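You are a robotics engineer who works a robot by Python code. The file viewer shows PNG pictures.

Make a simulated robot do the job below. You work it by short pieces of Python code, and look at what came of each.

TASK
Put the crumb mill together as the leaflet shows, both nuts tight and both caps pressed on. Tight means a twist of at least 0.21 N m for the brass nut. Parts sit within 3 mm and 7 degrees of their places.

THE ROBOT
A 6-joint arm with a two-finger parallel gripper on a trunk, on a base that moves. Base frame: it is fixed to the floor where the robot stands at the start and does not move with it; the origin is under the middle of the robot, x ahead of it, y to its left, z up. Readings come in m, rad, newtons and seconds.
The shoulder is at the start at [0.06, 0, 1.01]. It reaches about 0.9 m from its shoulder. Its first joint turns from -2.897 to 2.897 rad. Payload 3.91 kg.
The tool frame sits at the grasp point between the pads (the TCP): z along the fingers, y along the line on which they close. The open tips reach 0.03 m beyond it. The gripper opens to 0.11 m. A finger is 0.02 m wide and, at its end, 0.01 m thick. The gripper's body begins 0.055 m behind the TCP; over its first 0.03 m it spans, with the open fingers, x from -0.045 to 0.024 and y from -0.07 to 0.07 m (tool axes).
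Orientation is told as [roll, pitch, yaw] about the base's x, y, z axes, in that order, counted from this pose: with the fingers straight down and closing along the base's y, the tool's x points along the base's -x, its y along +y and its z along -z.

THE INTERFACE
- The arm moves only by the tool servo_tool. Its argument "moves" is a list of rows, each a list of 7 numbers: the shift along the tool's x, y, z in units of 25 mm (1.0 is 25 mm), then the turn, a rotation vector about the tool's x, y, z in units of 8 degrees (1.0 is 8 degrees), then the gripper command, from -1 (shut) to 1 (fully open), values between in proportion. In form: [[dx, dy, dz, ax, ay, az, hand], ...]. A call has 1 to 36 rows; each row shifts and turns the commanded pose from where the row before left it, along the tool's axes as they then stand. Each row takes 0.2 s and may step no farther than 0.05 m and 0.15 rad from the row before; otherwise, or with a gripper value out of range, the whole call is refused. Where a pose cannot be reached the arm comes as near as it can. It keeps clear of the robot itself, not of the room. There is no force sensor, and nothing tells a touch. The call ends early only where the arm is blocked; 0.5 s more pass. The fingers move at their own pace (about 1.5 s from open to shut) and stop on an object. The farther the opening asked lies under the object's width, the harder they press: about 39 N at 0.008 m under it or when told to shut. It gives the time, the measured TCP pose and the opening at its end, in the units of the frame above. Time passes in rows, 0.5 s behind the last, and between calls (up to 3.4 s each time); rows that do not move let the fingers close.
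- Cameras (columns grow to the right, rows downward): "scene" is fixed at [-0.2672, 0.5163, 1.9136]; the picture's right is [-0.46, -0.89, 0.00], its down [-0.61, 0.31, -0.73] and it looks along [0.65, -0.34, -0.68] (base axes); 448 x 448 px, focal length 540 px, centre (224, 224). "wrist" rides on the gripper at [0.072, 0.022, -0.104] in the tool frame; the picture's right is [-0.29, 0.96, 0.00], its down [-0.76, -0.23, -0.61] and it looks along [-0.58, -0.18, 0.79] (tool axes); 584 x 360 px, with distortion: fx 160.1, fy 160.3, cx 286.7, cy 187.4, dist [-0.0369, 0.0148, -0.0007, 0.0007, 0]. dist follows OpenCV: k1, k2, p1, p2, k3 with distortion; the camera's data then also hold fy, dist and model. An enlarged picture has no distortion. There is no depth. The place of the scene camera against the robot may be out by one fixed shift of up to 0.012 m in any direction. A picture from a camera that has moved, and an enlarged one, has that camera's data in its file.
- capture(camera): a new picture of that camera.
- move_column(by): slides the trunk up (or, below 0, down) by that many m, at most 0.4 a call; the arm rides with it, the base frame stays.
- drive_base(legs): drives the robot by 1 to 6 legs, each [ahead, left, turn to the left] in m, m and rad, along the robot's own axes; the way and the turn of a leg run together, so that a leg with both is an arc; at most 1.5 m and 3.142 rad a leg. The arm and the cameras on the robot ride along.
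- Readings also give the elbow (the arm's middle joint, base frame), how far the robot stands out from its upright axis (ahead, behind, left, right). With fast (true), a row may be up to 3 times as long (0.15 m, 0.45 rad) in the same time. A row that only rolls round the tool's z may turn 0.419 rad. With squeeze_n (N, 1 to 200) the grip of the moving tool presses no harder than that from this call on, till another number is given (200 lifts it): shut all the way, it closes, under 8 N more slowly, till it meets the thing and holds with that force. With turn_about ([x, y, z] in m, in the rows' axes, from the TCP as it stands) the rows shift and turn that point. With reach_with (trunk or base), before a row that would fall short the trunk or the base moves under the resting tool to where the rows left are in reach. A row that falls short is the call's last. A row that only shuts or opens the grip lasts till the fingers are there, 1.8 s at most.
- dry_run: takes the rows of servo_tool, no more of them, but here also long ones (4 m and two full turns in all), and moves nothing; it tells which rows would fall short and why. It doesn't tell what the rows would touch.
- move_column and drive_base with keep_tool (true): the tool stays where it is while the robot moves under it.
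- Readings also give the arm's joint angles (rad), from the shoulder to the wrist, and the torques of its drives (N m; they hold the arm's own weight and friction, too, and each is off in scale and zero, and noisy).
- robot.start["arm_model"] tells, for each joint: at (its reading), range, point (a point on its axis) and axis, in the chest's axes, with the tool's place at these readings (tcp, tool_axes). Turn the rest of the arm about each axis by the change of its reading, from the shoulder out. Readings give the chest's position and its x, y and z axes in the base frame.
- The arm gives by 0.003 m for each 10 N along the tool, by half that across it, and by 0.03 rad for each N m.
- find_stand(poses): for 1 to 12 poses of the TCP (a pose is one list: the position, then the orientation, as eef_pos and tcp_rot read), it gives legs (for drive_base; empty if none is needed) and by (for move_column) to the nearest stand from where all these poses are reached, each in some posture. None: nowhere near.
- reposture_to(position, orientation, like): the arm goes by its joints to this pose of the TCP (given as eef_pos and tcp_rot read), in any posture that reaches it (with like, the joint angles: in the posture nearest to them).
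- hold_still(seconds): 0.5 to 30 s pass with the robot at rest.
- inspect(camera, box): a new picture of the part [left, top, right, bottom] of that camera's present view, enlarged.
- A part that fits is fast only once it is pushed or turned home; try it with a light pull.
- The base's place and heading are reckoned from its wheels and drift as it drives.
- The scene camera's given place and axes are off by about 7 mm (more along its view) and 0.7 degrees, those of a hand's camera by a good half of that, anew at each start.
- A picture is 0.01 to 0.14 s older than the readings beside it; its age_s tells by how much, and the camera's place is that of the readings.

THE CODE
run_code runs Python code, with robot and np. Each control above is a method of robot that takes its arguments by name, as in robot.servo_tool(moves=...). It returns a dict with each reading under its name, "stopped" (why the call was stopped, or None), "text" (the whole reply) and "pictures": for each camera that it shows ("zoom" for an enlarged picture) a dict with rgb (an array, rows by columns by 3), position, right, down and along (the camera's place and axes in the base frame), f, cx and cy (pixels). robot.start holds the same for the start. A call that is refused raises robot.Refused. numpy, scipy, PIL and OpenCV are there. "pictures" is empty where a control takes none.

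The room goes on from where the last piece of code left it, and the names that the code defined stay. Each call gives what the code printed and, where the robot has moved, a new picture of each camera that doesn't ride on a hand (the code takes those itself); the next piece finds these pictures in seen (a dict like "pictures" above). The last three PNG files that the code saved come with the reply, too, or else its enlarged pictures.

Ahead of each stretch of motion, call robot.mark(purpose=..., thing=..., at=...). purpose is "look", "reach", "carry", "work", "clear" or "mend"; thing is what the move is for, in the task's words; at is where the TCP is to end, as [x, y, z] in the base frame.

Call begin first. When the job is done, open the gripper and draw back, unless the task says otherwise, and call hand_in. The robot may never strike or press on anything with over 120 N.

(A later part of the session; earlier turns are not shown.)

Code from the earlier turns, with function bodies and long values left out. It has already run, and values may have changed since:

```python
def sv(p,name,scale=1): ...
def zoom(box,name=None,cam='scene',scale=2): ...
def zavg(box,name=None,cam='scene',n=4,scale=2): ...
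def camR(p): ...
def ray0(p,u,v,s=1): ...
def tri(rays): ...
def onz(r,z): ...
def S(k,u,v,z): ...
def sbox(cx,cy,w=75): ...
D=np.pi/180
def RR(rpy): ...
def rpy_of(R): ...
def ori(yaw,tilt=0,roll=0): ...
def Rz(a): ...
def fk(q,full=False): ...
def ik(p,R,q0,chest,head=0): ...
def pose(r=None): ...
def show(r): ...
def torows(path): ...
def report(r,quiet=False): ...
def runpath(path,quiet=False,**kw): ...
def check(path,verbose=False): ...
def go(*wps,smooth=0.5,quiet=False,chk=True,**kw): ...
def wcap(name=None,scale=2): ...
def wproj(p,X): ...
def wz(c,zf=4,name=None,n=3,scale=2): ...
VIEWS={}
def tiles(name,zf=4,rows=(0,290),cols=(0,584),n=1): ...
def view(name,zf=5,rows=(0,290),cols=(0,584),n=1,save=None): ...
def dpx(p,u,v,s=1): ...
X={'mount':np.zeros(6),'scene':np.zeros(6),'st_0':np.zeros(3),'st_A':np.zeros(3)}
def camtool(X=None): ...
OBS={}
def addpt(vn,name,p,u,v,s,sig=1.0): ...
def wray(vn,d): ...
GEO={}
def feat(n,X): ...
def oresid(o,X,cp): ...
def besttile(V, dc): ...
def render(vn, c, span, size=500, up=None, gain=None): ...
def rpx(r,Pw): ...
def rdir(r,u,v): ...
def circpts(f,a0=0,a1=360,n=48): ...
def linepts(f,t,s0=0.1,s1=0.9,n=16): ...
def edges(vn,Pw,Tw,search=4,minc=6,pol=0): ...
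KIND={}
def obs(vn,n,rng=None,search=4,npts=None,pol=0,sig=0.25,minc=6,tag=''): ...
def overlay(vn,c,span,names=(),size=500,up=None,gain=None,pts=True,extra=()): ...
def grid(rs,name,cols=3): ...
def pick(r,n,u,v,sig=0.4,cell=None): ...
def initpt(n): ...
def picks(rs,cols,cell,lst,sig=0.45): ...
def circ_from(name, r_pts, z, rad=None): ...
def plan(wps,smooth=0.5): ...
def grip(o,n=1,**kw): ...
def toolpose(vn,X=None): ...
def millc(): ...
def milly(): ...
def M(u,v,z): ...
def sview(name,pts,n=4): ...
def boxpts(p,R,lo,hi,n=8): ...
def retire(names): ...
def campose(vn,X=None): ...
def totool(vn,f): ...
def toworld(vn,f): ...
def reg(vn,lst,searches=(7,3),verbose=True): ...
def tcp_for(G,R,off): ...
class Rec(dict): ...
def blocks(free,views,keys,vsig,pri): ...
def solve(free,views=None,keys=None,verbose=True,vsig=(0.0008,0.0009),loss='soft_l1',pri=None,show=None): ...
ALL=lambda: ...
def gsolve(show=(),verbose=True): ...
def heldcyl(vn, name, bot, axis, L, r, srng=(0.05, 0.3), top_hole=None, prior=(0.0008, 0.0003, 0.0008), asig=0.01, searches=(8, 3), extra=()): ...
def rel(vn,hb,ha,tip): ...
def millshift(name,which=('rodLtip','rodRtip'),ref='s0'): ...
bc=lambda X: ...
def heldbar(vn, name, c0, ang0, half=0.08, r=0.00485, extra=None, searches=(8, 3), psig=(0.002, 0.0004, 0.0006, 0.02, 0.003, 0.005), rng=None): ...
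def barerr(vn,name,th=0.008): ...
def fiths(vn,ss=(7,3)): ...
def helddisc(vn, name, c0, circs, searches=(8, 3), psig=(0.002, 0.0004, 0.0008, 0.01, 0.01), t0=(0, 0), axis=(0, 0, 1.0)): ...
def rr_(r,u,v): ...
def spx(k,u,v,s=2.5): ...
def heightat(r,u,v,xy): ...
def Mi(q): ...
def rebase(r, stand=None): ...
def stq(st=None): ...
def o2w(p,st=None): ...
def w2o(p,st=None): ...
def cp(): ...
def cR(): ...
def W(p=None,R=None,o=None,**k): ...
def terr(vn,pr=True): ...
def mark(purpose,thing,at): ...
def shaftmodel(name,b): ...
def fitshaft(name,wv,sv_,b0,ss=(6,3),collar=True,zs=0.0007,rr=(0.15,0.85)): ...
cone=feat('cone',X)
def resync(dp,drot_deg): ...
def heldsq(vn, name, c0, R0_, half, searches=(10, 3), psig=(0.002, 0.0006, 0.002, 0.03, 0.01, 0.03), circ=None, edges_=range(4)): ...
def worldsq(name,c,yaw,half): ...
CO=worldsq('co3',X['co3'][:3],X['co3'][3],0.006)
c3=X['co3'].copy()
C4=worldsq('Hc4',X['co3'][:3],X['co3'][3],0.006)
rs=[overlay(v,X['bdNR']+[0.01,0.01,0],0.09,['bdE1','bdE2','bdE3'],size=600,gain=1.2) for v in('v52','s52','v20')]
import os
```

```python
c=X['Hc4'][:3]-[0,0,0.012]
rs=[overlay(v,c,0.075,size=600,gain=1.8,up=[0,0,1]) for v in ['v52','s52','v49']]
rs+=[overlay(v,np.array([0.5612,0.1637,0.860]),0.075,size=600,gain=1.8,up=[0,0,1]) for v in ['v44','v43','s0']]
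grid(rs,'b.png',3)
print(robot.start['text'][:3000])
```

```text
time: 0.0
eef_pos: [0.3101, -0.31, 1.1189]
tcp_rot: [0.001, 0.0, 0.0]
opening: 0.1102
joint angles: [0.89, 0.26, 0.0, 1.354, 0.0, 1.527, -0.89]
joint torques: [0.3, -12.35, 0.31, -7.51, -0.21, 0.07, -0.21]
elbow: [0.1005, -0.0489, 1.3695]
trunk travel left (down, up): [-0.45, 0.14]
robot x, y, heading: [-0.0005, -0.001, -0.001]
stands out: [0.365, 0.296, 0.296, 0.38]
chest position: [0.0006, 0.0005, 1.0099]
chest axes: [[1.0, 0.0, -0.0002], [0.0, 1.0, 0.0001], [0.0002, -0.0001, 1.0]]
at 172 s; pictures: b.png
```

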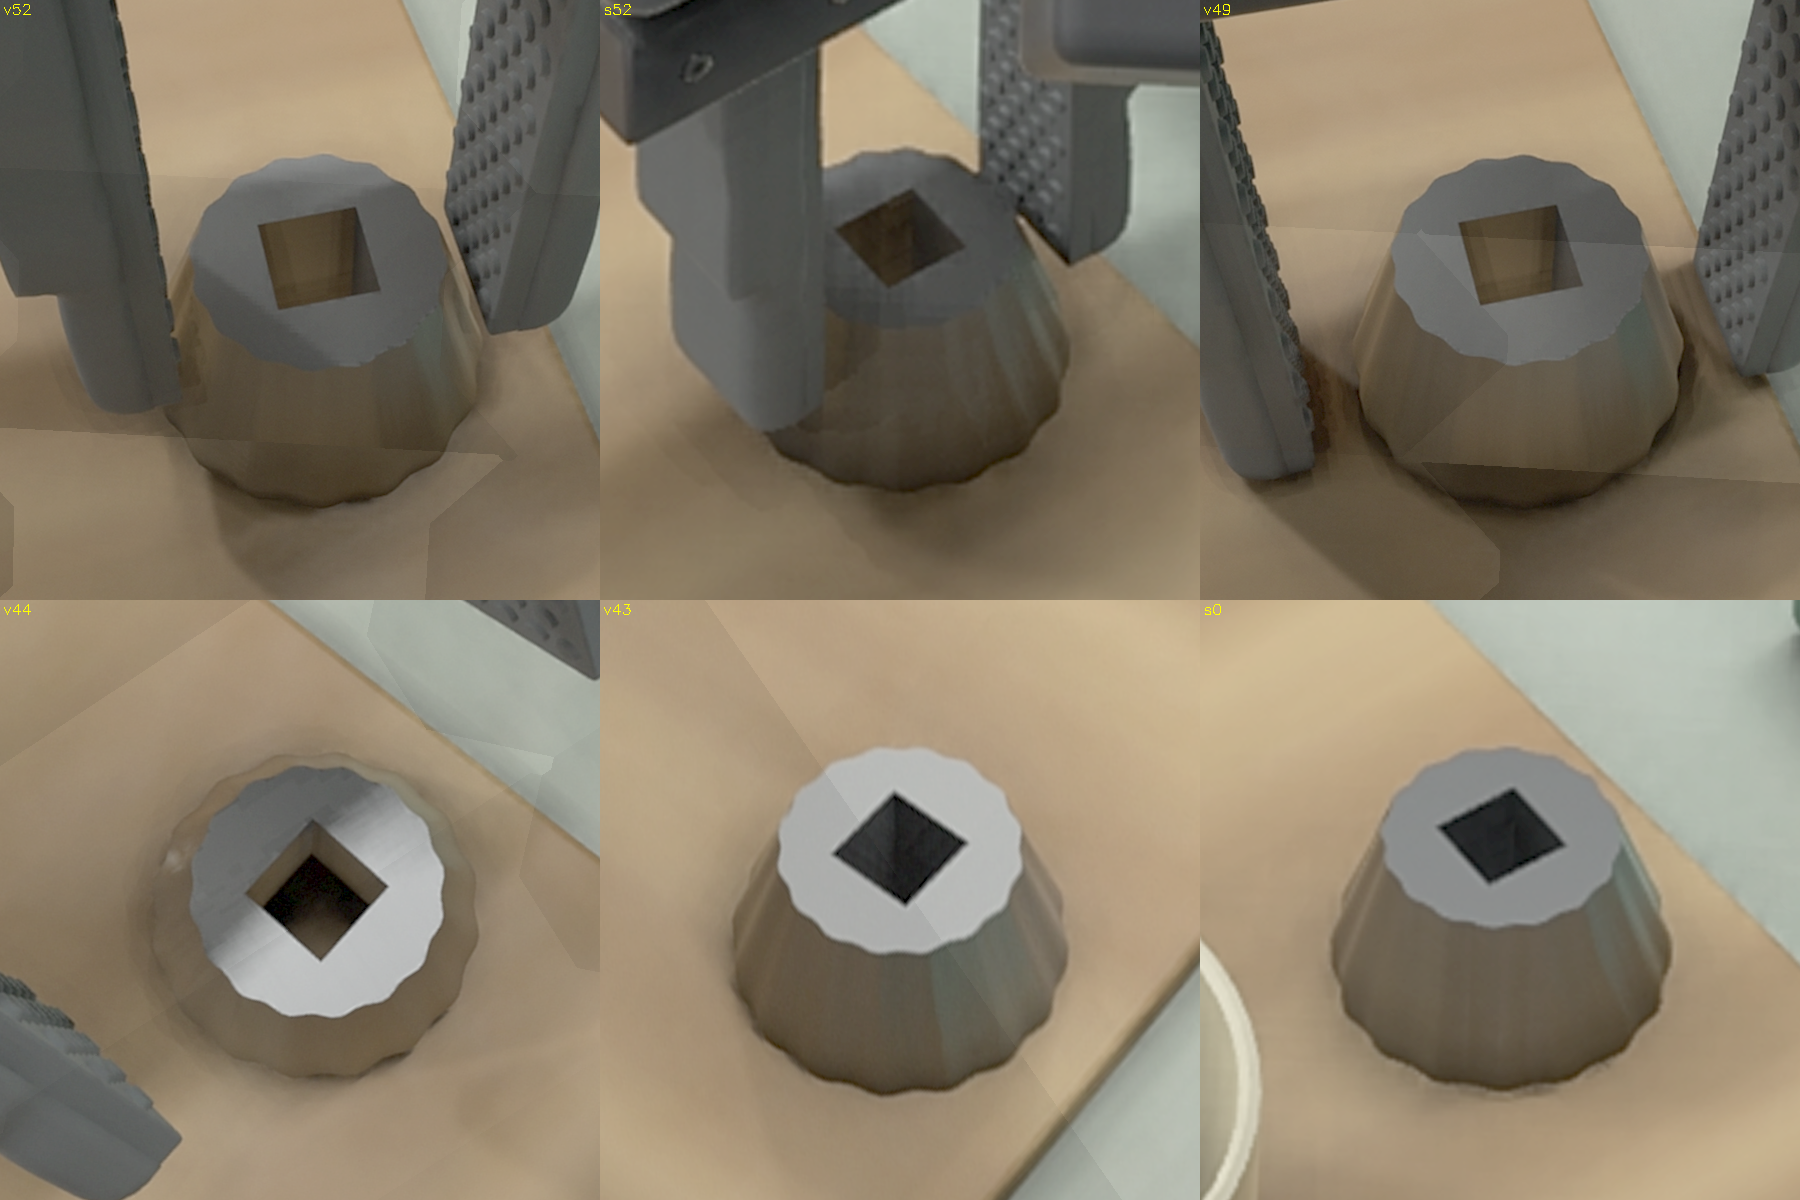

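```python
def dirv(a): return np.array([np.cos(a*D),np.sin(a*D),0.])
C0=np.r_[X['Hc4'][:2],0];CT=np.r_[X['bdNR'][:2],0]+0.012*dirv(59.6)
a=np.arctan2(*(C0-CT)[1::-1])/D;print(CT,a,np.linalg.norm(C0-CT))
Z=lambda z:np.array([0,0,z])
pe=CT+0.0277*dirv(a)+Z(0.8806)
mark('mend','cone burr',pe)
go(W(C0+Z(0.8935),ori(17),0.050,T=0.3),W(C0+0.036*dirv(a)+Z(0.892),ori(a),v=0.07),W(C0+0.038*dirv(a)+Z(0.8808),o=0.022,T=0.6),W(T=0.15),W(pe,v=0.05),smooth=0.3)
view('v53',save='a.png');sview('s53',[CT+Z(0.86)])
grid([overlay(v,CT+Z(0.856),0.1,size=700,gain=1.6,up=[0,0,1],extra=[circpts(np.r_[CT[:2],0.8477,0.02125],n=40)[0]]) for v in ['v53','s53']],'b.png',2)
```

```text
[0.4801 0.1201 0.    ] 36.217922460454716 0.061679937243207784
rows 17 ik err 0.0 max dq 0.11 qmin [-0.42  0.72  0.    1.65  0.    0.52 -0.25] qmax [-0.38  0.82  0.    1.9   0.    0.68  0.18]
#65 t 175.9  cmd [0.5011 0.1301 0.8806] err mm [-0.8 -0.1  0.1] deg [0.33 0.03 0.17] open 0.0218 
   q [-0.375, 0.723, 0.0, 1.895, 0.01, 0.52, -0.264] tq [0.88, -14.76, 0.1, -3.17, -0.25, 0.11, -0.2] chest [0.1062, -0.0009, 1.0989]
at 176 s; pictures: scene, a.png, b.png
```

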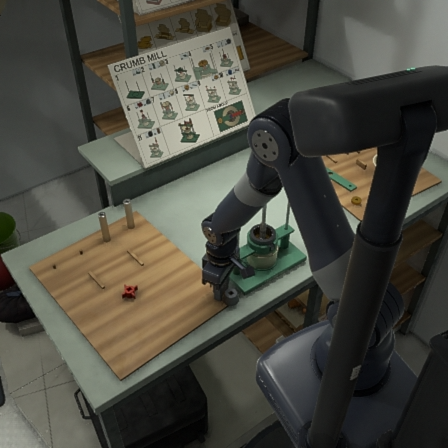

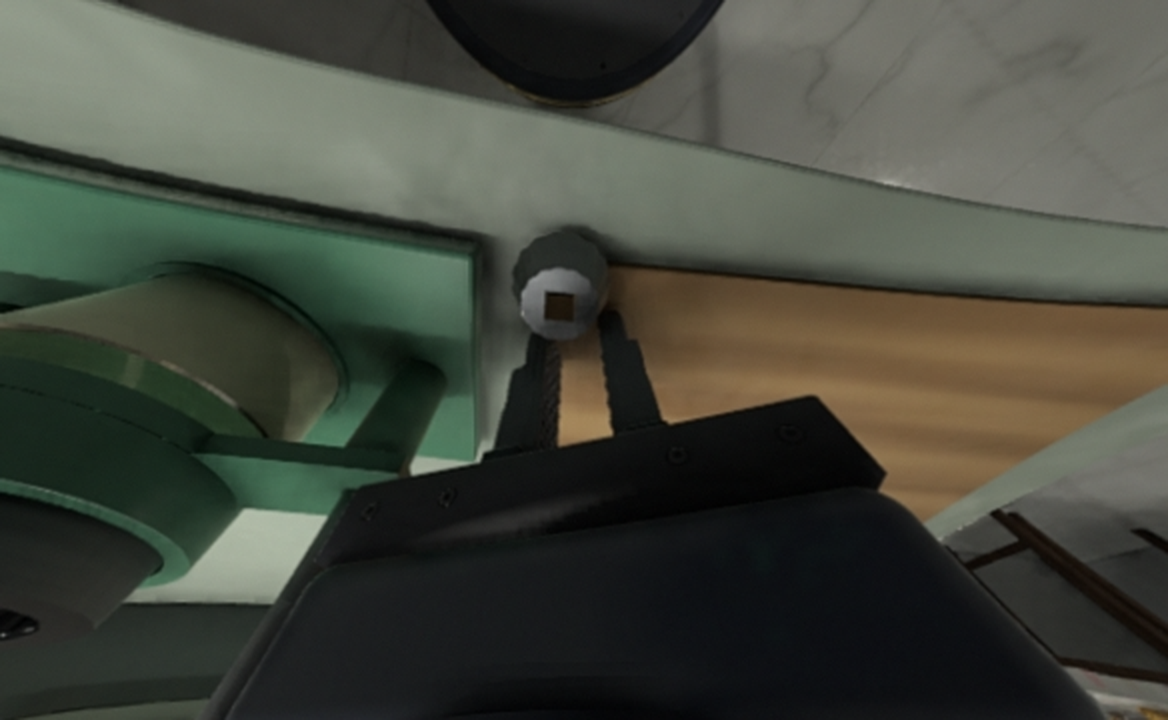

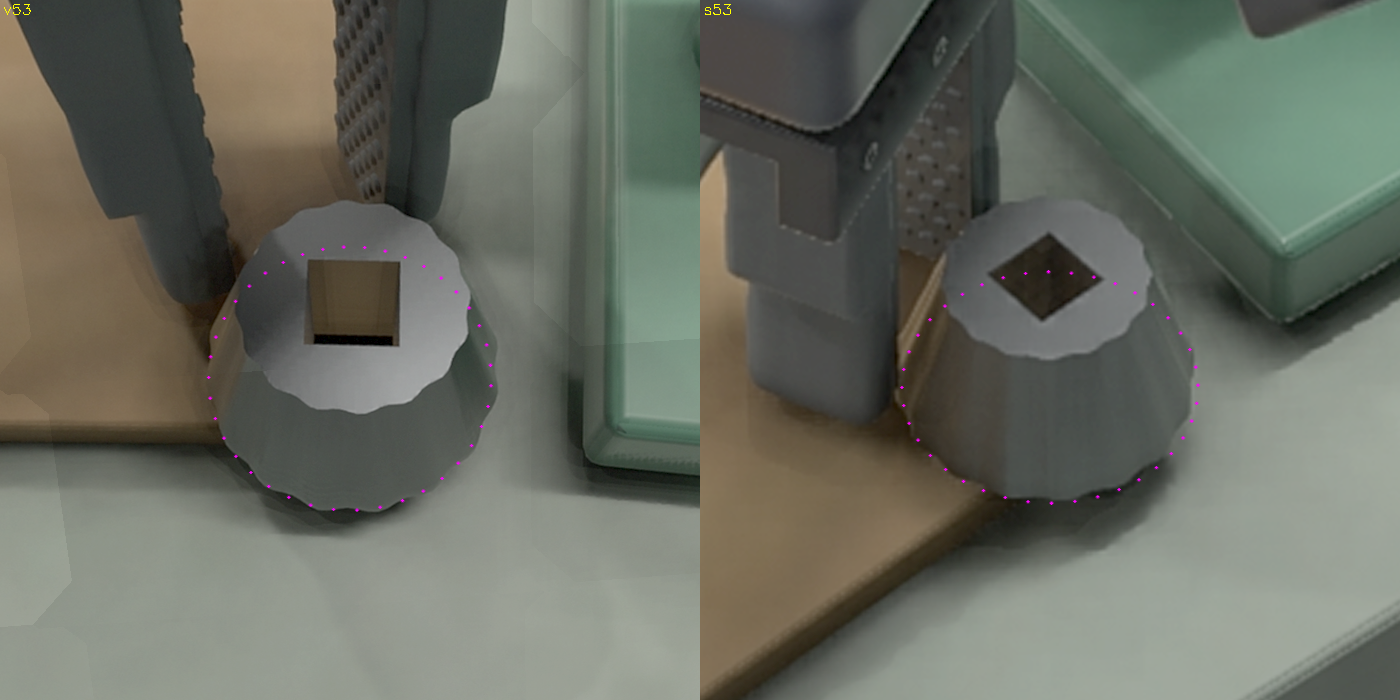

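```python
print([k for k in GEO if k.startswith('bd')],[k for k in KIND if k.startswith('bd') or k.startswith('base')])
L=worldsq('Hc5',np.r_[CT[:2],0.8721],12*D,0.006)
for s in (10,4):
    for n,rg,kw in L: obs('v53',n,rg,search=s,**kw)
    solve(['Hc5'],views=['v53'],pri={'z':lambda X:np.r_[(X['Hc5'][2]-0.8721)/0.0001]})
print(X['Hc5'][3]/D); terr('v53'); print(totool('v53',X['Hc5']))
c=X['bdNR'];ex=[np.array([c+dirv(104.6)*s for s in np.arange(0,0.08,0.004)]),np.array([c+dirv(14.6)*s for s in np.arange(0,0.08,0.004)]),np.array([c+dirv(104.6)*s-Z(0.006) for s in np.arange(0,0.08,0.004)])]
b=X['baseNL'];ex.append(np.array([b+dirv(9.3)*s for s in np.arange(0,0.08,0.004)]))
grid([overlay(v,CT+Z(0.856),0.11,names=['Hc5E%d'%j for j in range(4)],size=850,gain=1.6,up=[0,0,1],extra=ex) for v in ['v53','s53']],'b.png',2)
```

```text
['bdE1', 'bdE2', 'bdE3'] ['bdE1', 'bdE2', 'bdE3']
Hc5 [480.09 119.72 872.14 239.9 ] +- [0.05 0.02 0.1  3.85]
cost 1.6 n 28 bad: {}
Hc5 [480.08 119.72 872.14 237.47] +- [0.05 0.02 0.1  3.94]
cost 1.6 n 29 bad: {}
13.606204068167317
v53 tool [0.5018 0.1357 0.8813] -cmd mm [-0.7  -0.73  0.67] deg [0.21 0.1  0.14]
[ 0.027  -0.0001  0.0091]
at 176 s; pictures: b.png
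```

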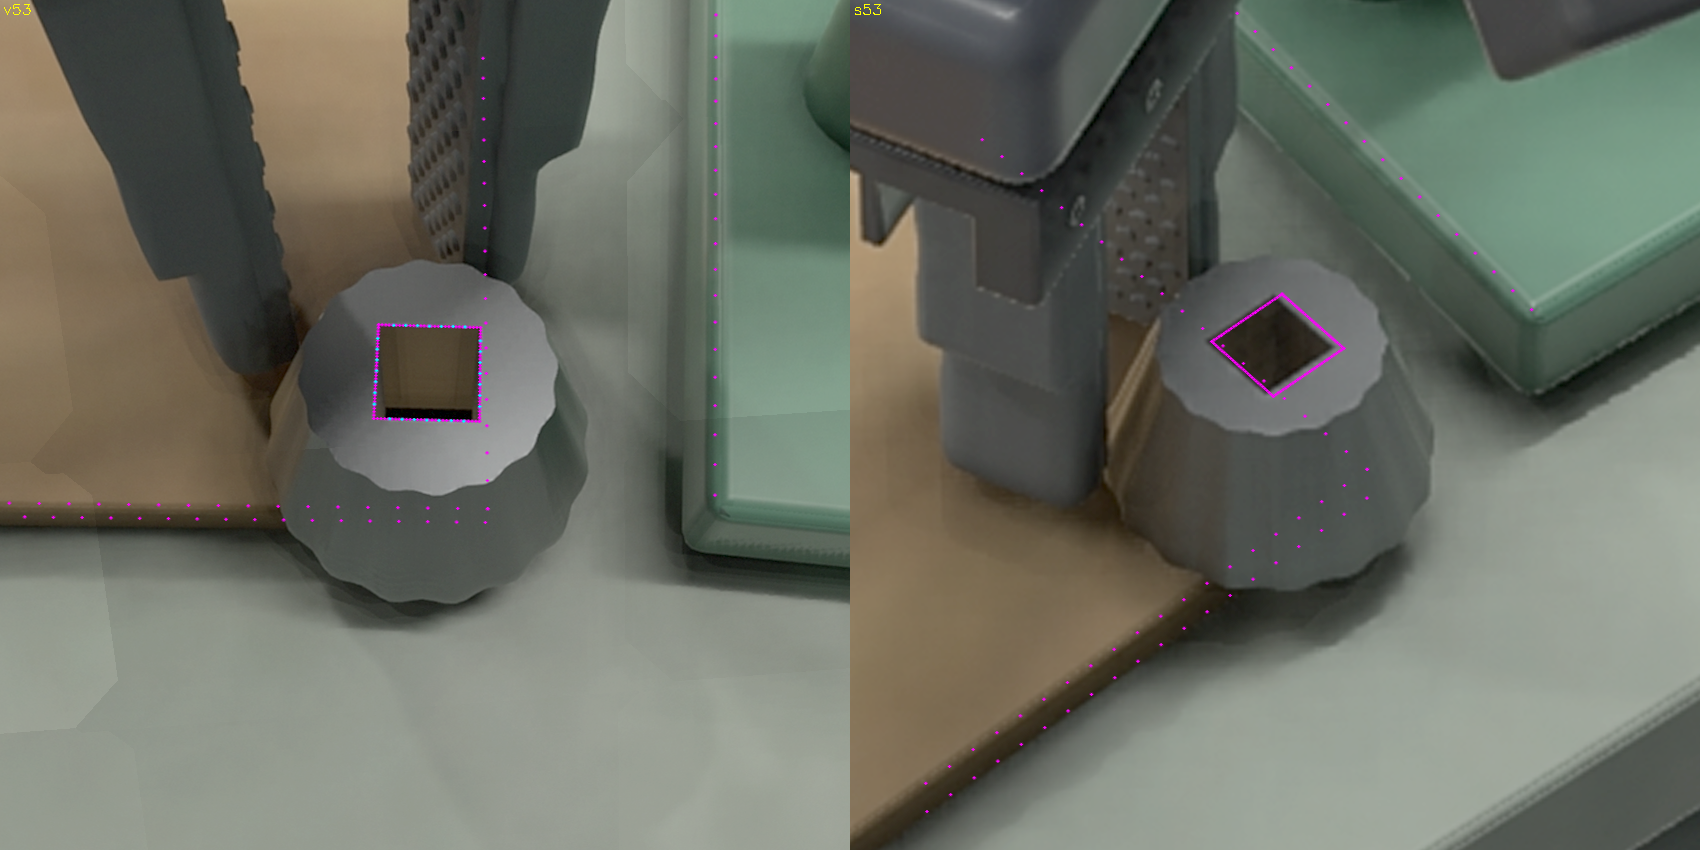

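```python
C1=np.r_[X['Hc5'][:2],0];e=terr('v53',False);e[2]=0
pg=C1-0.003*dirv(59.6)+Z(0.880)-e*0.7
mark('reach','cone burr',C1-0.004*dirv(59.6)+Z(0.8745))
go(W(C1+0.029*dirv(50)+Z(0.886),ori(50),0.049,T=0.6),W(C1+0.02*dirv(59.6)+Z(0.888)-e*0.7,ori(59.6),T=0.35),W(pg+Z(0.004),v=0.05),W(pg,T=0.2),smooth=0.3)
view('v54',save='a.png');sview('s54',[CT+Z(0.86)])
reg('v54',L+[('rodL',(0.45,0.85))])
print(totool('v54',X['Hc5']))
grid([overlay(v,CT+Z(0.856),0.11,names=['Hc5E%d'%j for j in range(4)],size=850,gain=1.6,up=[0,0,1],extra=ex) for v in ['v54','s54']],'b.png',2)
```

```text
rows 10 ik err 0.0 max dq 0.09 qmin [-0.4   0.68  0.    1.9   0.    0.46 -0.68] qmax [-0.35  0.72  0.    1.99  0.    0.53 -0.27]
#66 t 178.3  cmd [0.4775 0.1115 0.88  ] err mm [-0.5 -1.4 -0.7] deg [-0.29 -0.03 -0.12] open 0.0488 
   q [-0.354, 0.691, 0.0, 1.99, -0.003, 0.463, -0.677] tq [0.01, -14.7, 0.38, -2.45, -0.31, 0.04, -0.08] chest [0.1061, -0.0009, 1.0989]
no edges v54 rodL
no edges v54 rodL
vw_v54 [ 0.14  0.07  1.11 -0.31 -0.46 -0.2 ] +- [0.15 0.15 0.24 0.9  0.93 0.8 ]
cost 3.6 n 43 bad: {}
v54 tool [0.4779 0.117  0.8799] -cmd mm [-1.17 -0.65 -0.1 ] deg [-0.2   0.03 -0.09]
[-0.0035 -0.0005  0.0078]
at 178 s; pictures: scene, a.png, b.png
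```

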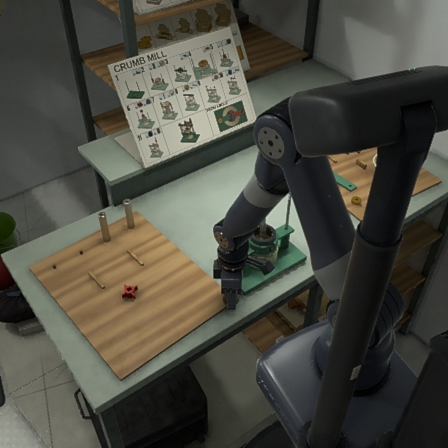

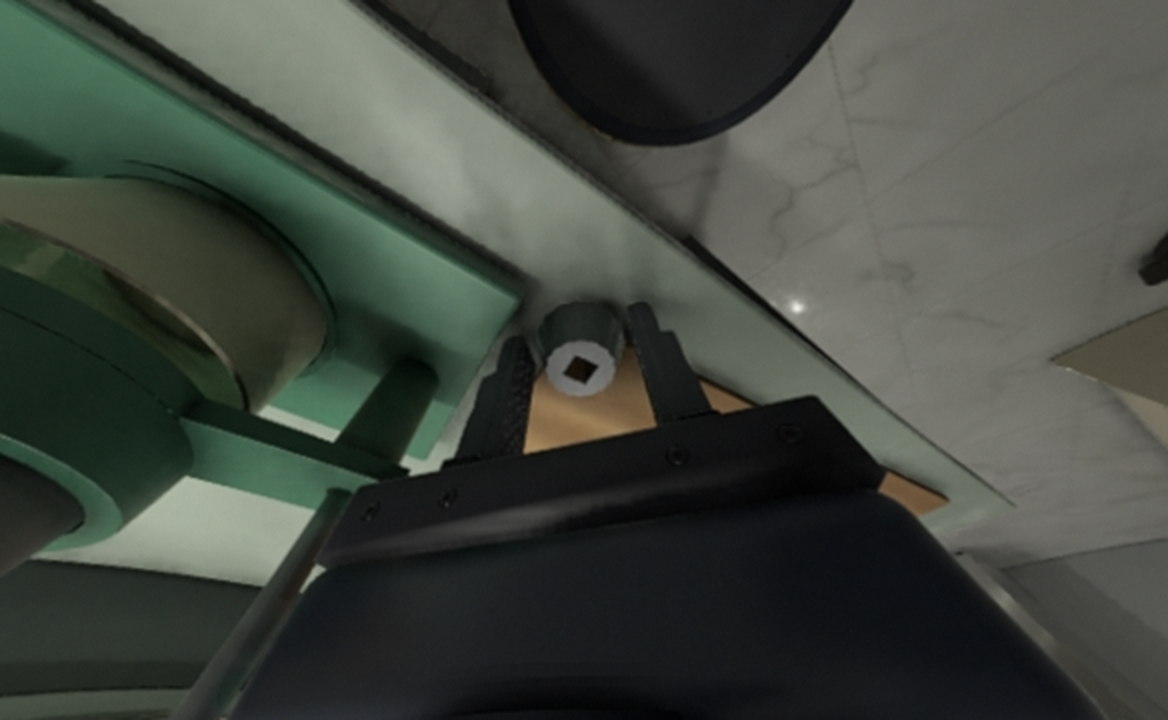

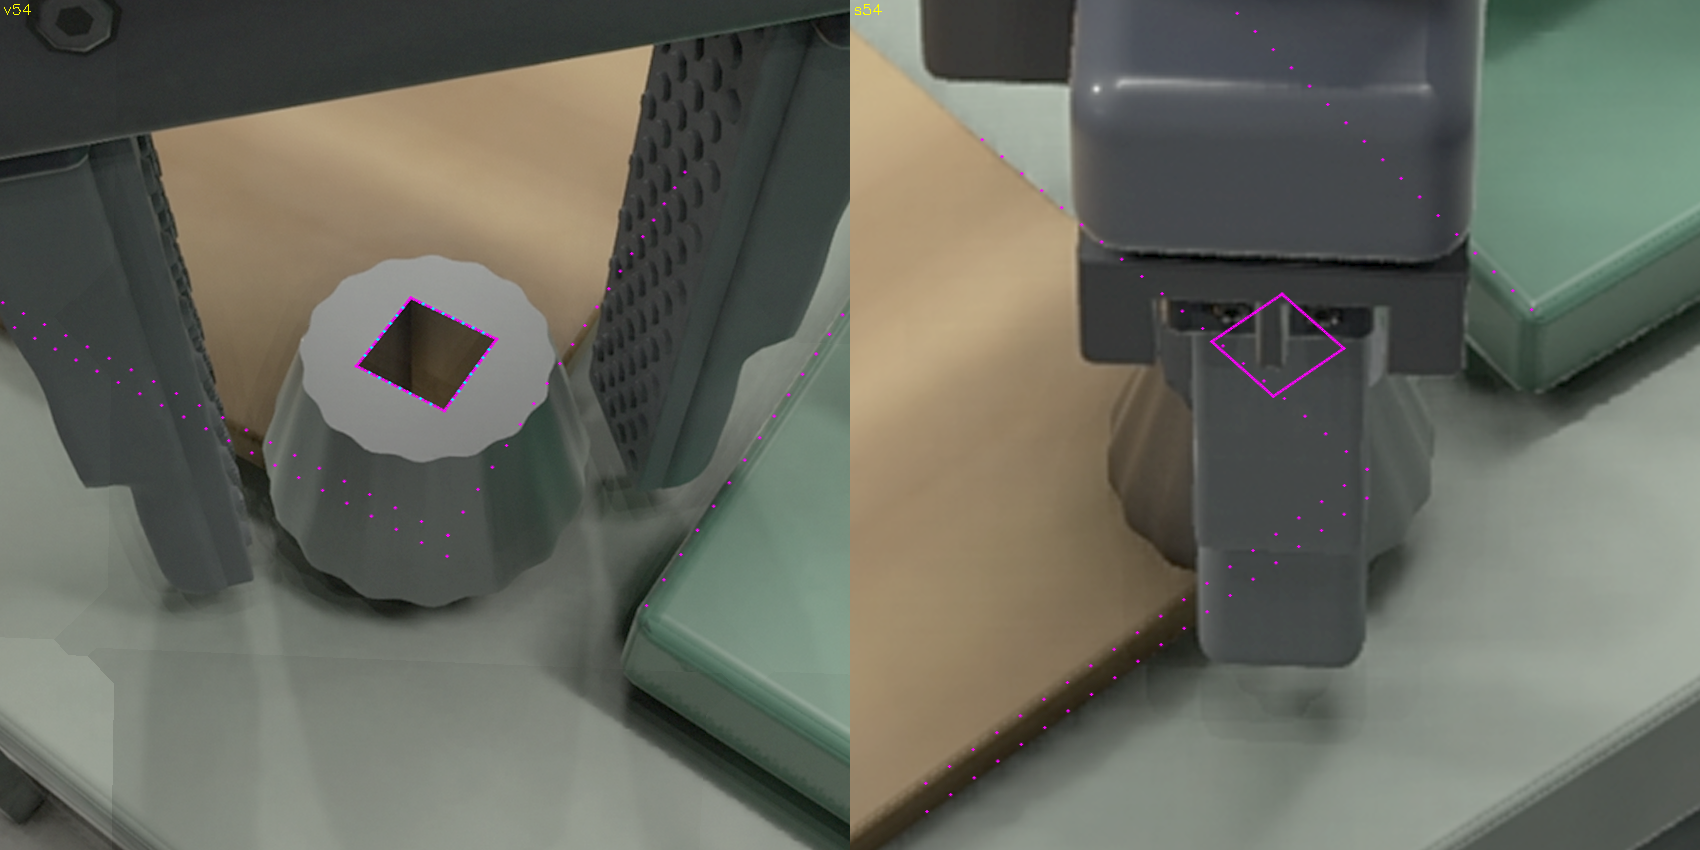

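```python
p=cp()-0.0004*dirv(59.6);p[2]=0.8742
go(W(p,T=0.5),smooth=0.2)
grip(0.034,squeeze_n=25)
mark('carry','cone burr',[0.5591,-0.0081,1.023])
go(W(p+Z(0.03),v=0.05),smooth=0.3)
view('v55',save='a.png')
```

```text
rows 4 ik err 0.0 max dq 0.01 qmin [-0.35  0.69  0.    1.99  0.    0.45 -0.68] qmax [-0.35  0.71  0.    1.99  0.    0.46 -0.68]
#67 t 179.4  cmd [0.4773 0.1112 0.8742] err mm [-0.5 -0.8 -1.1] deg [-0.29 -0.03 -0.12] open 0.0488 
   q [-0.351, 0.709, 0.0, 1.988, -0.003, 0.447, -0.679] tq [0.52, -14.71, 0.52, -2.65, -0.22, 0.01, -0.19] chest [0.1062, -0.0009, 1.0989]
#68 t 180.2  cmd [0.4773 0.1112 0.8742] err mm [-0.8 -0.5 -1.5] deg [ 0.18 -0.04 -0.12] open 0.0417 
   q [-0.349, 0.709, 0.0, 1.991, 0.007, 0.44, -0.689] tq [0.93, -15.29, 0.61, -3.07, -0.3, 0.03, -0.19] chest [0.1062, -0.0009, 1.0989]
rows 5 ik err 0.0 max dq 0.03 qmin [-0.35  0.62  0.    1.99  0.    0.45 -0.68] qmax [-0.35  0.7   0.    1.99  0.    0.53 -0.68]
#69 t 181.5  cmd [0.4773 0.1112 0.9042] err mm [-0.9  0.4 -0.1] deg [ 0.18 -0.04 -0.12] open 0.0417 
   q [-0.347, 0.614, 0.0, 1.993, 0.005, 0.531, -0.689] tq [0.14, -13.79, 0.27, -3.84, -0.25, 0.14, -0.1] chest [0.1061, -0.0009, 1.0989]
at 182 s; pictures: scene, a.png
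```

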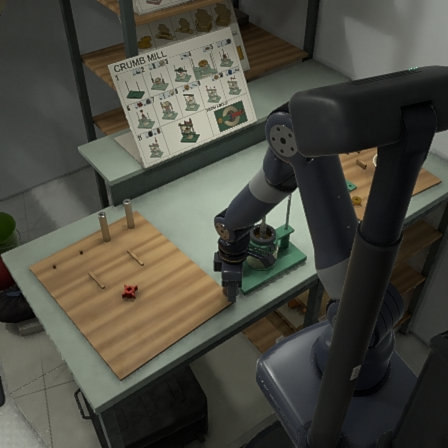

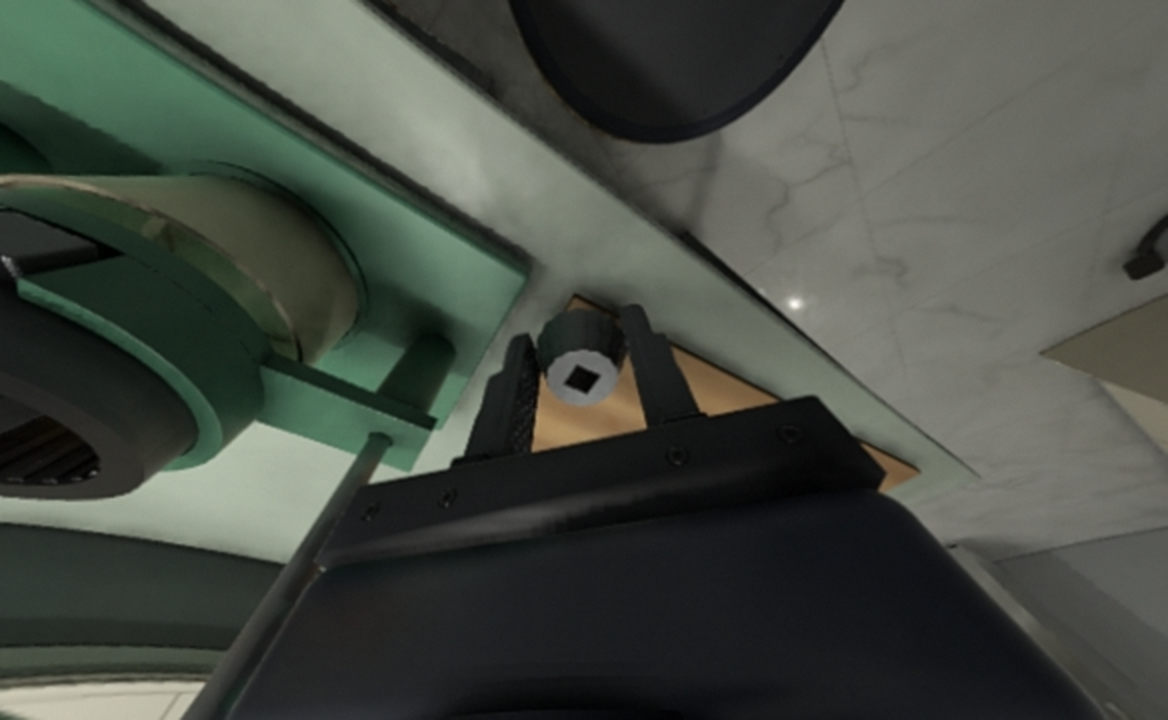

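```python
R0_=ori(59.6).T@Rz(13.6*D)
c,Rm=heldsq('v55','Hco',[-0.004,0,0.0012],R0_,0.006,psig=(0.002,0.0006,0.001,0.03,0.02,0.03),circ=None)
print(c,Rm, (ori(59.6)@Rm))
def ring(c,ax,r,n=40): return circpts(np.r_[c,r,ax],n=n)[0]
ax=Rm[:,2]
o=overlay('hv55',c-ax*0.012,0.07,names=['HcoE%d'%j for j in range(4)],size=850,gain=1.7,up=[0,0,-1],extra=[ring(c-ax*0.024,ax,0.02125),ring(c,ax,0.015)])
grid([o],'b.png',1)
```

```text
Hco [-4.28 -0.19  1.76  3.27 -0.2   1.18] +- [0.34 0.09 0.45 5.57 9.27 7.41]
cost 0.7 n 38 bad: {}
[-0.0043 -0.0002  0.0018] [[-0.697  -0.7171 -0.001 ]
 [-0.7171  0.697  -0.0007]
 [ 0.0012  0.0002 -1.    ]] [[ 0.9712 -0.2383  0.0011]
 [ 0.2383  0.9712  0.0005]
 [-0.0012 -0.0002  1.    ]]
at 182 s; pictures: b.png
```

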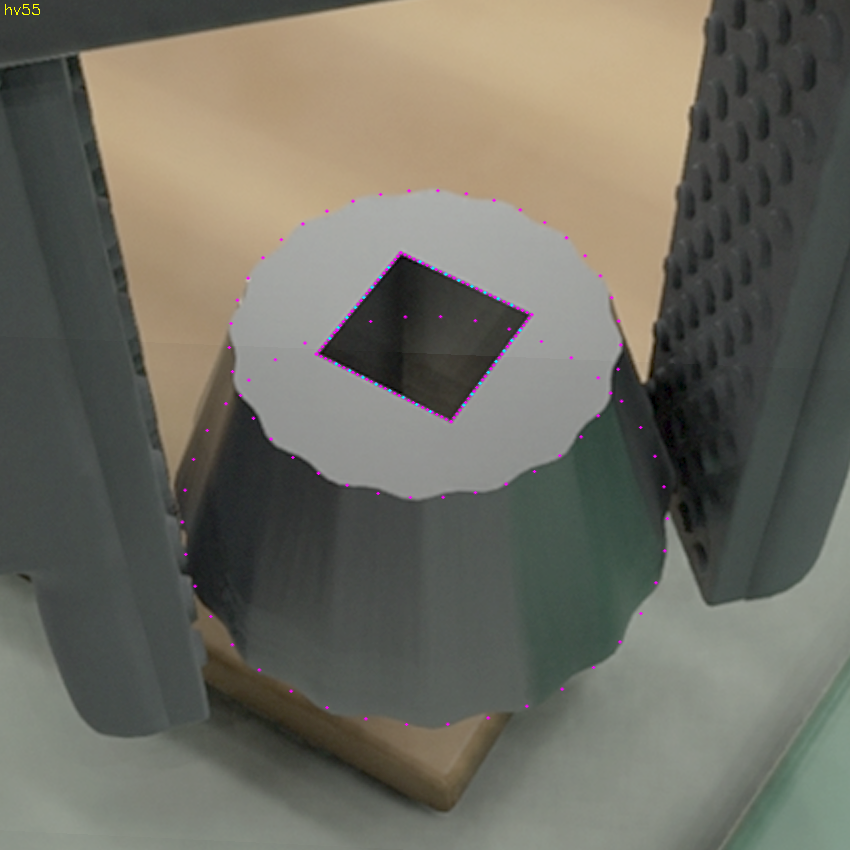

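```python
SH=lambda z:X['sh2'][:3]+(z-X['sh2'][2])*np.r_[X['sh2'][3:5],1]
print(feat('sh2R',X),feat('sh2T',X),SH(1.0755))
Rp=ori(55.6);hb=c-ax*0.024
pt=tcp_for(np.r_[feat('sh2T',X)[:2],1.080],Rp,hb);print(pt)
p0=cp()
go(W(np.r_[p0[:2]+[0.002,-0.008],1.05],v=0.16),W(np.r_[p0[:2]+0.3*(pt-p0)[:2],1.12],Rp,v=0.16),W(np.r_[pt[:2],1.12],v=0.14),W(pt,v=0.05),smooth=0.5)
view('v56',save='a.png')
```

```text
[ 0.5589 -0.0082  0.9918  0.5588 -0.0082  1.0388  0.0049] [ 0.5587 -0.0082  1.0763] [ 0.5587 -0.0082  1.0755]
[ 0.5561 -0.0117  1.1058]
rows 15 ik err 0.0 max dq 0.1 qmin [-0.35  0.19  0.    1.6   0.    0.55 -1.  ] qmax [ 0.04  0.6   0.    1.99  0.    1.25 -0.68]
#70 t 185.0  cmd [ 0.5531 -0.0186  1.1058] err mm [-1.3 -0.3 -1.8] deg [0.05 0.17 0.15] open 0.0417 
   q [0.042, 0.312, 0.0, 1.613, 0.002, 1.216, -1.009] tq [0.88, -13.28, 0.48, -7.65, -0.15, -0.04, -0.16] chest [0.1061, -0.0013, 1.0989]
at 185 s; pictures: scene, a.png
```

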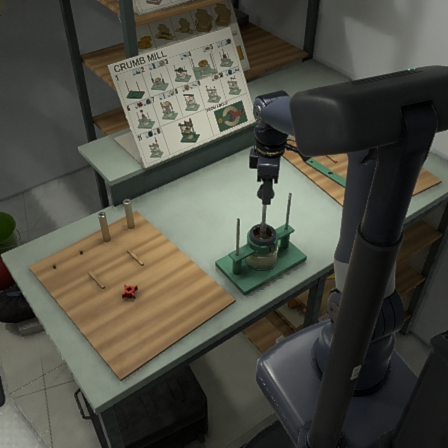

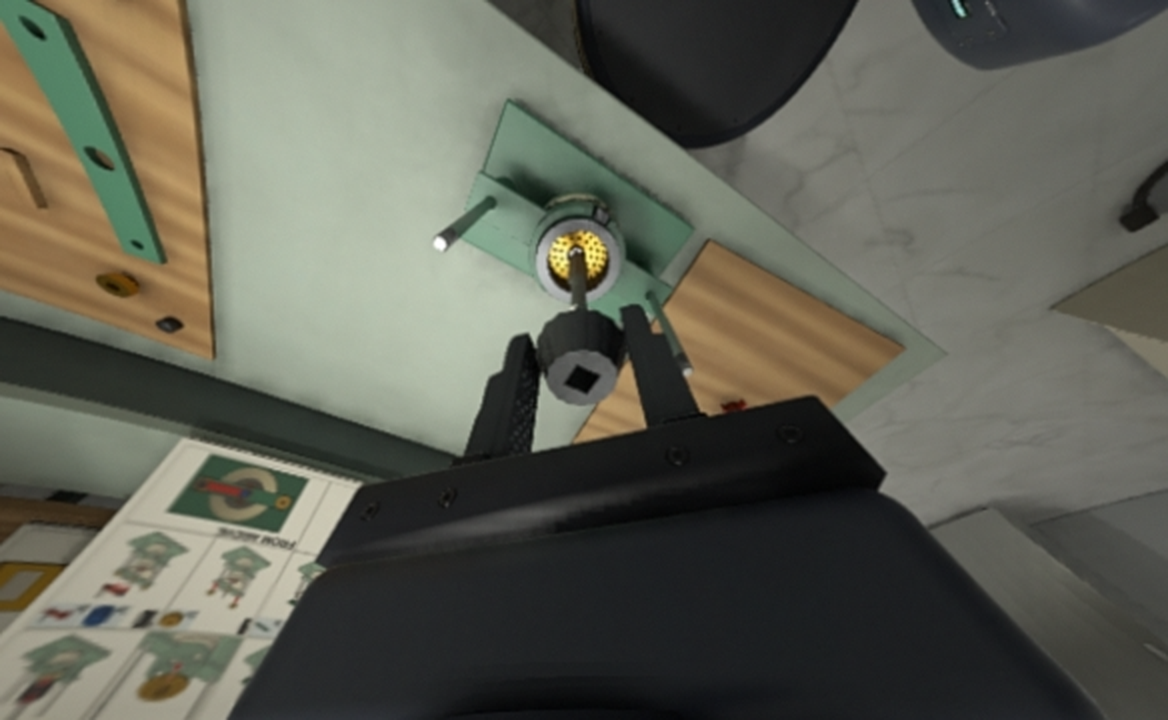

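```python
print([(k,o[2]) for k,o in OBS.items() if o[0] in('v47','v41','v42')])
print(feat('tipL',X),KIND['tipL'],feat('rg2O',X))
reg('v56',[('rodL',(0.45,0.9)),('rodR',(0.45,0.9)),('rg2O',None,dict(sig=0.5)),('sh2R',(0.1,0.9),dict(sig=0.5)),('tipL',None,dict(npts=14,sig=0.5)),('tipR',None,dict(npts=14,sig=0.5))])
c,Rm=heldsq('v56','Hco',c,Rm,0.006,psig=(0.001,0.0006,0.0003,0.03,0.01,0.02),searches=(5,3))
ax=Rm[:,2];hb=c-ax*0.024
d,a=rel('v56',hb,ax,feat('sh2T',X)[:3]);Rw=toolpose('v56')[1]@Rm;print('sq yaw',np.arctan2(Rw[1,0],Rw[0,0])/D)
sview('s56',[SH(1.07),SH(0.97)])
nm=['rodL','rodR','rg2O','sh2R','tipL','tipR']
grid([overlay('v56',SH(0.99),0.07,nm,600,up=[0,0,1],gain=1.5),overlay('v56',X['rodRtip'],0.04,nm,600,gain=1.3),overlay('s56',SH(1.07),0.09,[],600,up=[0,0,1],gain=1.5)],'b.png',3)
```

```text
[(('v41', 'rodL'), 'rodL'), (('v41', 'rodR'), 'rodR'), (('v41', 'rg2O'), 'rg2O'), (('v41', 'HshC'), 'HshC'), (('v41', 'HshR'), 'HshR'), (('v42', 'rodL'), 'rodL'), (('v42', 'rodR'), 'rodR'), (('v42', 'rg2O'), 'rg2O'), (('v42', 'sh2C'), 'sh2C'), (('v42', 'sh2R'), 'sh2R'), (('v41', 'coneE0_old'), 'coneE0_old'), (('v41', 'coneE1_old'), 'coneE1_old'), (('v41', 'coneE2_old'), 'coneE2_old'), (('v41', 'coneE3_old'), 'coneE3_old'), (('v42', 'coneE0_old'), 'coneE0_old'), (('v42', 'coneE1_old'), 'coneE1_old'), (('v42', 'coneE2_old'), 'coneE2_old'), (('v42', 'coneE3_old'), 'coneE3_old')]
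[0.545  0.0703 1.0455 0.003 ] circ [ 0.5582 -0.008   0.9561  0.033 ]
vw_v56 [1.44 0.17 0.26 0.27 0.5  0.4 ] +- [0.14 0.14 0.1  0.62 0.69 0.45]
cost 32.0 n 159 bad: {('v56', 'rodL'): 1.7}
v56 tool [ 0.5561 -0.0119  1.1046] -cmd mm [ 0.   -0.22 -1.16] deg [-0.07  0.1   0.08]
Hco [-4.31 -0.19  1.78  0.11  0.07 -0.69] +- [0.18 0.05 0.24 5.45 6.24 5.72]
cost 0.4 n 38 bad: {}
bottom-tip mm [-0.01 -0.22  2.47] axis tilt deg [0.12 0.08]
sq yaw 9.869474647171947
at 185 s; pictures: b.png
```

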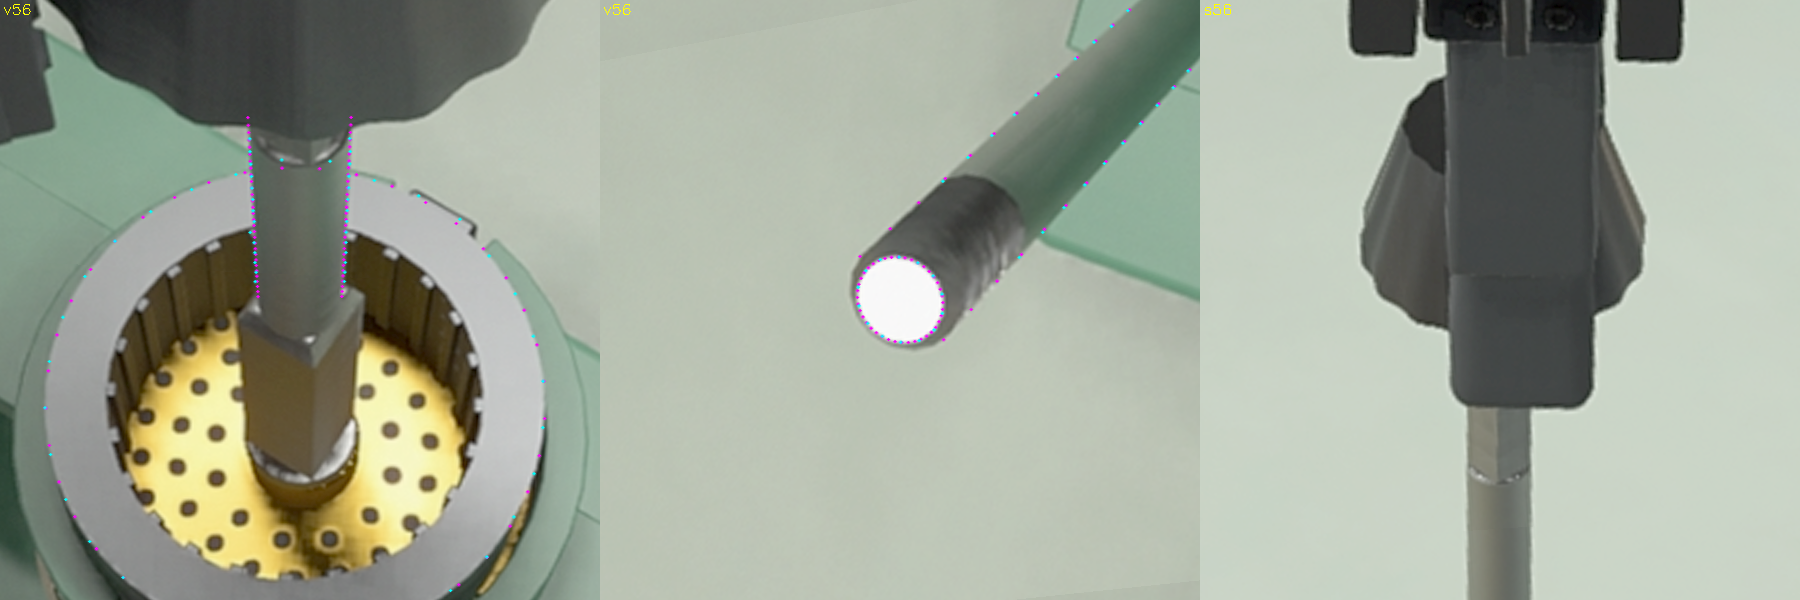

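```python
p=cp()+[0.0001,0.0002,0];p[2]=1.0255
go(W(p,v=0.05),smooth=0.4)
view('v57',save='a.png');sview('s57',[SH(1.06),SH(0.99)])
reg('v57',[('rodL',(0.45,0.8)),('rodR',(0.45,0.8)),('rg2O',(150,330),dict(sig=0.5))])
c2,Rm2=heldsq('v57','Hco',c,Rm,0.006,psig=(0.001,0.0006,0.001,0.03,0.01,0.02),searches=(5,3),edges_=[0,1,2,3])
d,a=rel('v57',c2-Rm2[:,2]*0.024,Rm2[:,2],SH(0.992));Rw=toolpose('v57')[1]@Rm2;print('sq yaw',np.arctan2(Rw[1,0],Rw[0,0])/D)
grid([overlay('v57',SH(1.0),0.09,nm,600,up=[0,0,1],gain=1.5),overlay('hv57',c,0.05,['HcoE%d'%j for j in range(4)],600,gain=1.6,up=[0,0,-1]),overlay('s57',SH(1.02),0.13,[],600,up=[0,0,1],gain=1.5)],'b.png',3)
```

```text
rows 10 ik err 0.0 max dq 0.03 qmin [ 0.04  0.31  0.    1.62  0.    0.98 -1.  ] qmax [ 0.04  0.43  0.    1.73  0.    1.21 -1.  ]
#71 t 187.2  cmd [ 0.5532 -0.0184  1.0255] err mm [-1.  -0.6 -2. ] deg [0.05 0.17 0.15] open 0.0417 
   q [0.042, 0.435, 0.0, 1.73, 0.002, 0.979, -1.009] tq [0.7, -14.78, 0.31, -6.37, -0.09, 0.04, -0.15] chest [0.1062, -0.0013, 1.0989]
vw_v57 [ 0.05  1.58  0.24 -0.33  0.09  0.25] +- [0.14 0.14 0.26 0.73 0.75 0.68]
cost 43.5 n 100 bad: {('v57', 'rodL'): 2.8}
v57 tool [ 0.5562 -0.0122  1.024 ] -cmd mm [-0.01 -0.76 -1.49] deg [0.05 0.16 0.11]
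Hco [ -4.34  -0.24   1.7   -6.56   8.46 -32.57] +- [ 0.34  0.09  0.48  9.21 10.85 22.65]
cost 42.5 n 31 bad: {('hv57', 'HcoE0'): 5.6, ('hv57', 'HcoE3'): 9.5}
bottom-tip mm [ 0.62 -0.26  6.32] axis tilt deg [-1.57 -0.83]
sq yaw 9.514633503250538
at 187 s; pictures: scene, a.png, b.png
```

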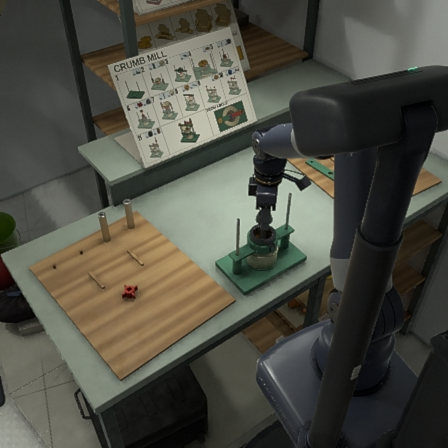

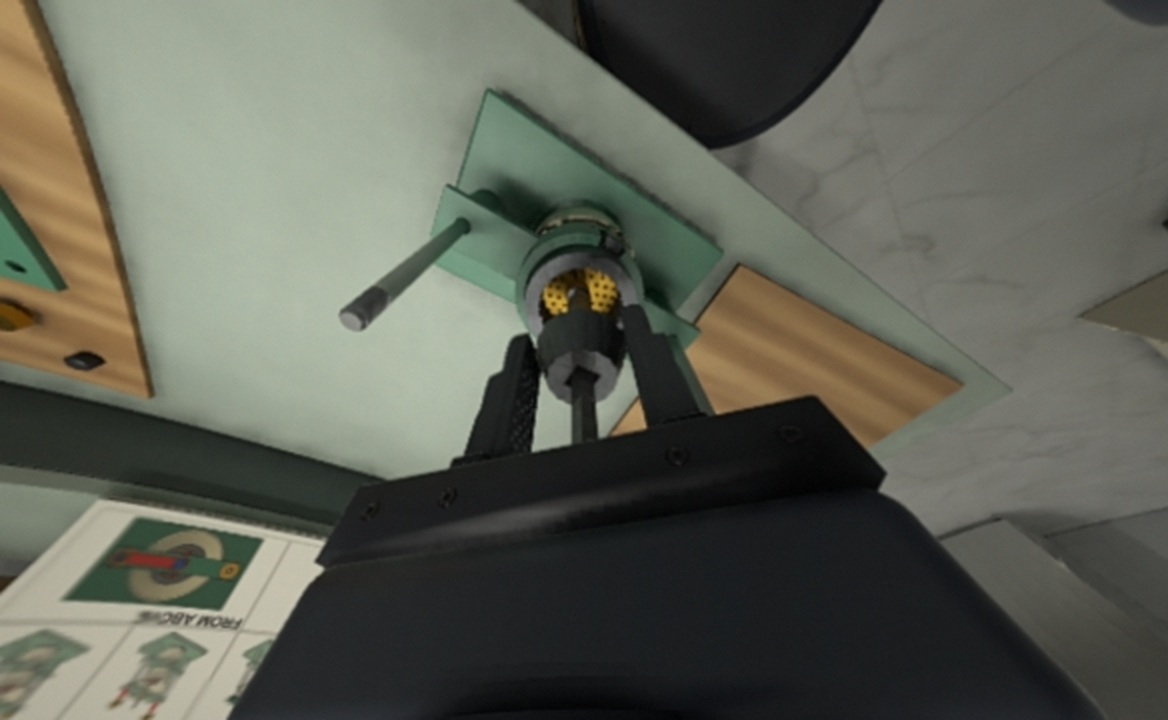

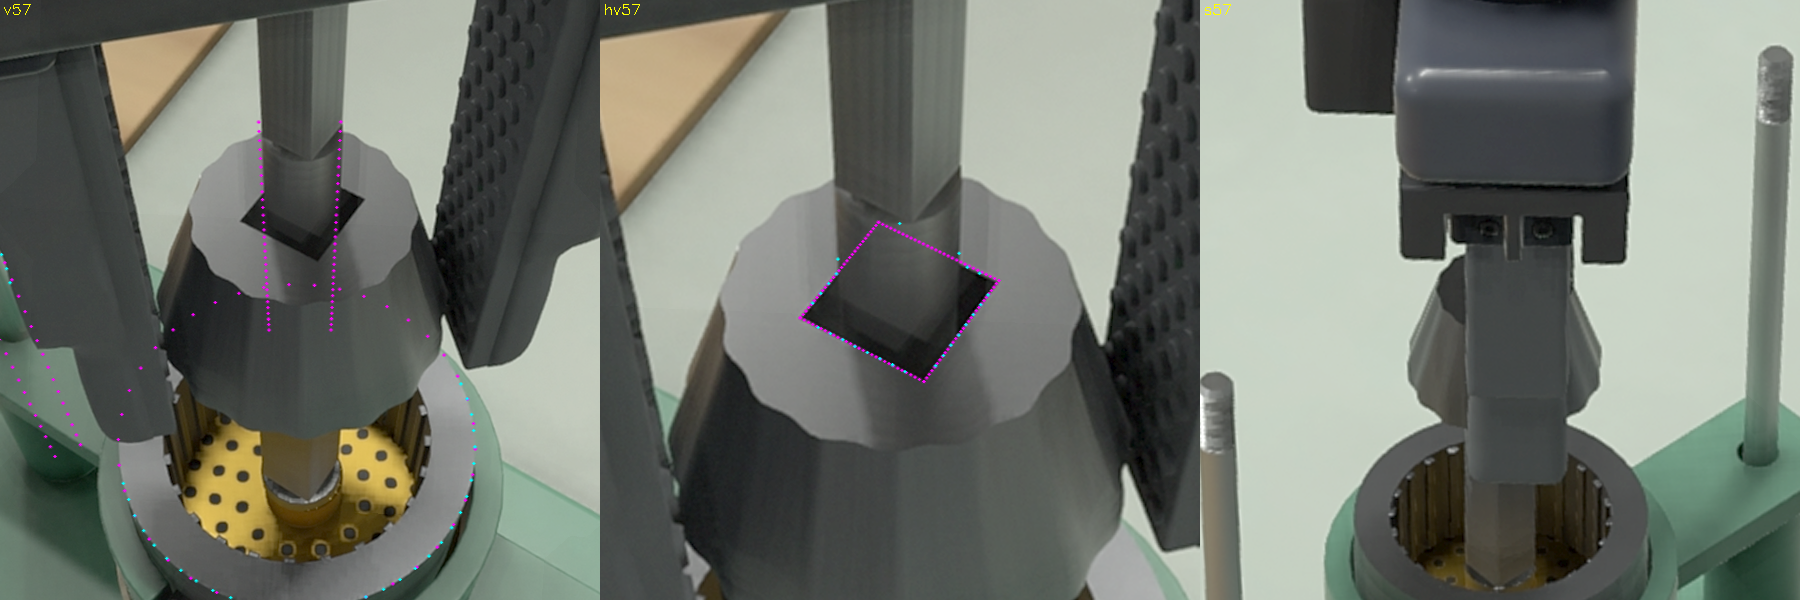

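```python
hb=c-ax*0.024
Gc=cp()+cR()@hb;print(Gc)
def piv(G,off,yaw,t0,t1,w=0.3,step=3):
    n=max(int(np.ceil(abs(t1-t0)/step)),1)
    return [W(tcp_for(G,ori(yaw,t),off),ori(yaw,t),w=w) for t in np.linspace(t0,t1,n+1)[1:]]
go(W(T=0.2),*piv(Gc+[0,0.0003,0],hb,55.6,0,-14),smooth=0.3,squeeze_n=9)
view('v58',save='a.png');sview('s58',[SH(1.06),SH(0.99)])
c2,Rm2=heldsq('v58','Hco',c,Rm,0.006,psig=(0.003,0.0006,0.002,0.03,0.01,0.2),searches=(5,3),edges_=[1,2])
grid([overlay('v58',SH(1.0),0.09,nm,600,up=[0,0,1],gain=1.5),overlay('hv58',c,0.05,['HcoE%d'%j for j in range(4)],600,gain=1.6,up=[0,0,-1]),overlay('s58',SH(1.02),0.13,nm,600,up=[0,0,1],gain=1.5)],'b.png',3)
```

```text
[ 0.5588 -0.008   0.9997]
rows 7 ik err 0.0 max dq 0.05 qmin [-0.08  0.43  0.    1.62 -0.21  0.98 -1.  ] qmax [ 0.04  0.52  0.    1.73  0.    1.17 -0.79]
#72 t 189.0  cmd [ 0.5569 -0.0129  1.0258] err mm [-1.3 -0.8 -0.9] deg [ 0.14 -0.23  0.07] open 0.0423 
   q [-0.07, 0.511, 0.0, 1.627, -0.204, 1.159, -0.799] tq [0.83, -15.37, 0.38, -6.36, -0.41, 0.39, -0.2] chest [0.1063, -0.0012, 1.0989]
no edges hv58 HcoE1
no edges hv58 HcoE1
Hco [  -2.85   -0.33    1.86  402.52   -0.14 -127.9 ] +- [  1.42   0.57   2.    26.64  10.   195.63]
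cost 21.3 n 14 bad: {('hv58', 'HcoE2'): 2.0, 'p': 5.5}
at 189 s; pictures: scene, a.png, b.png
```

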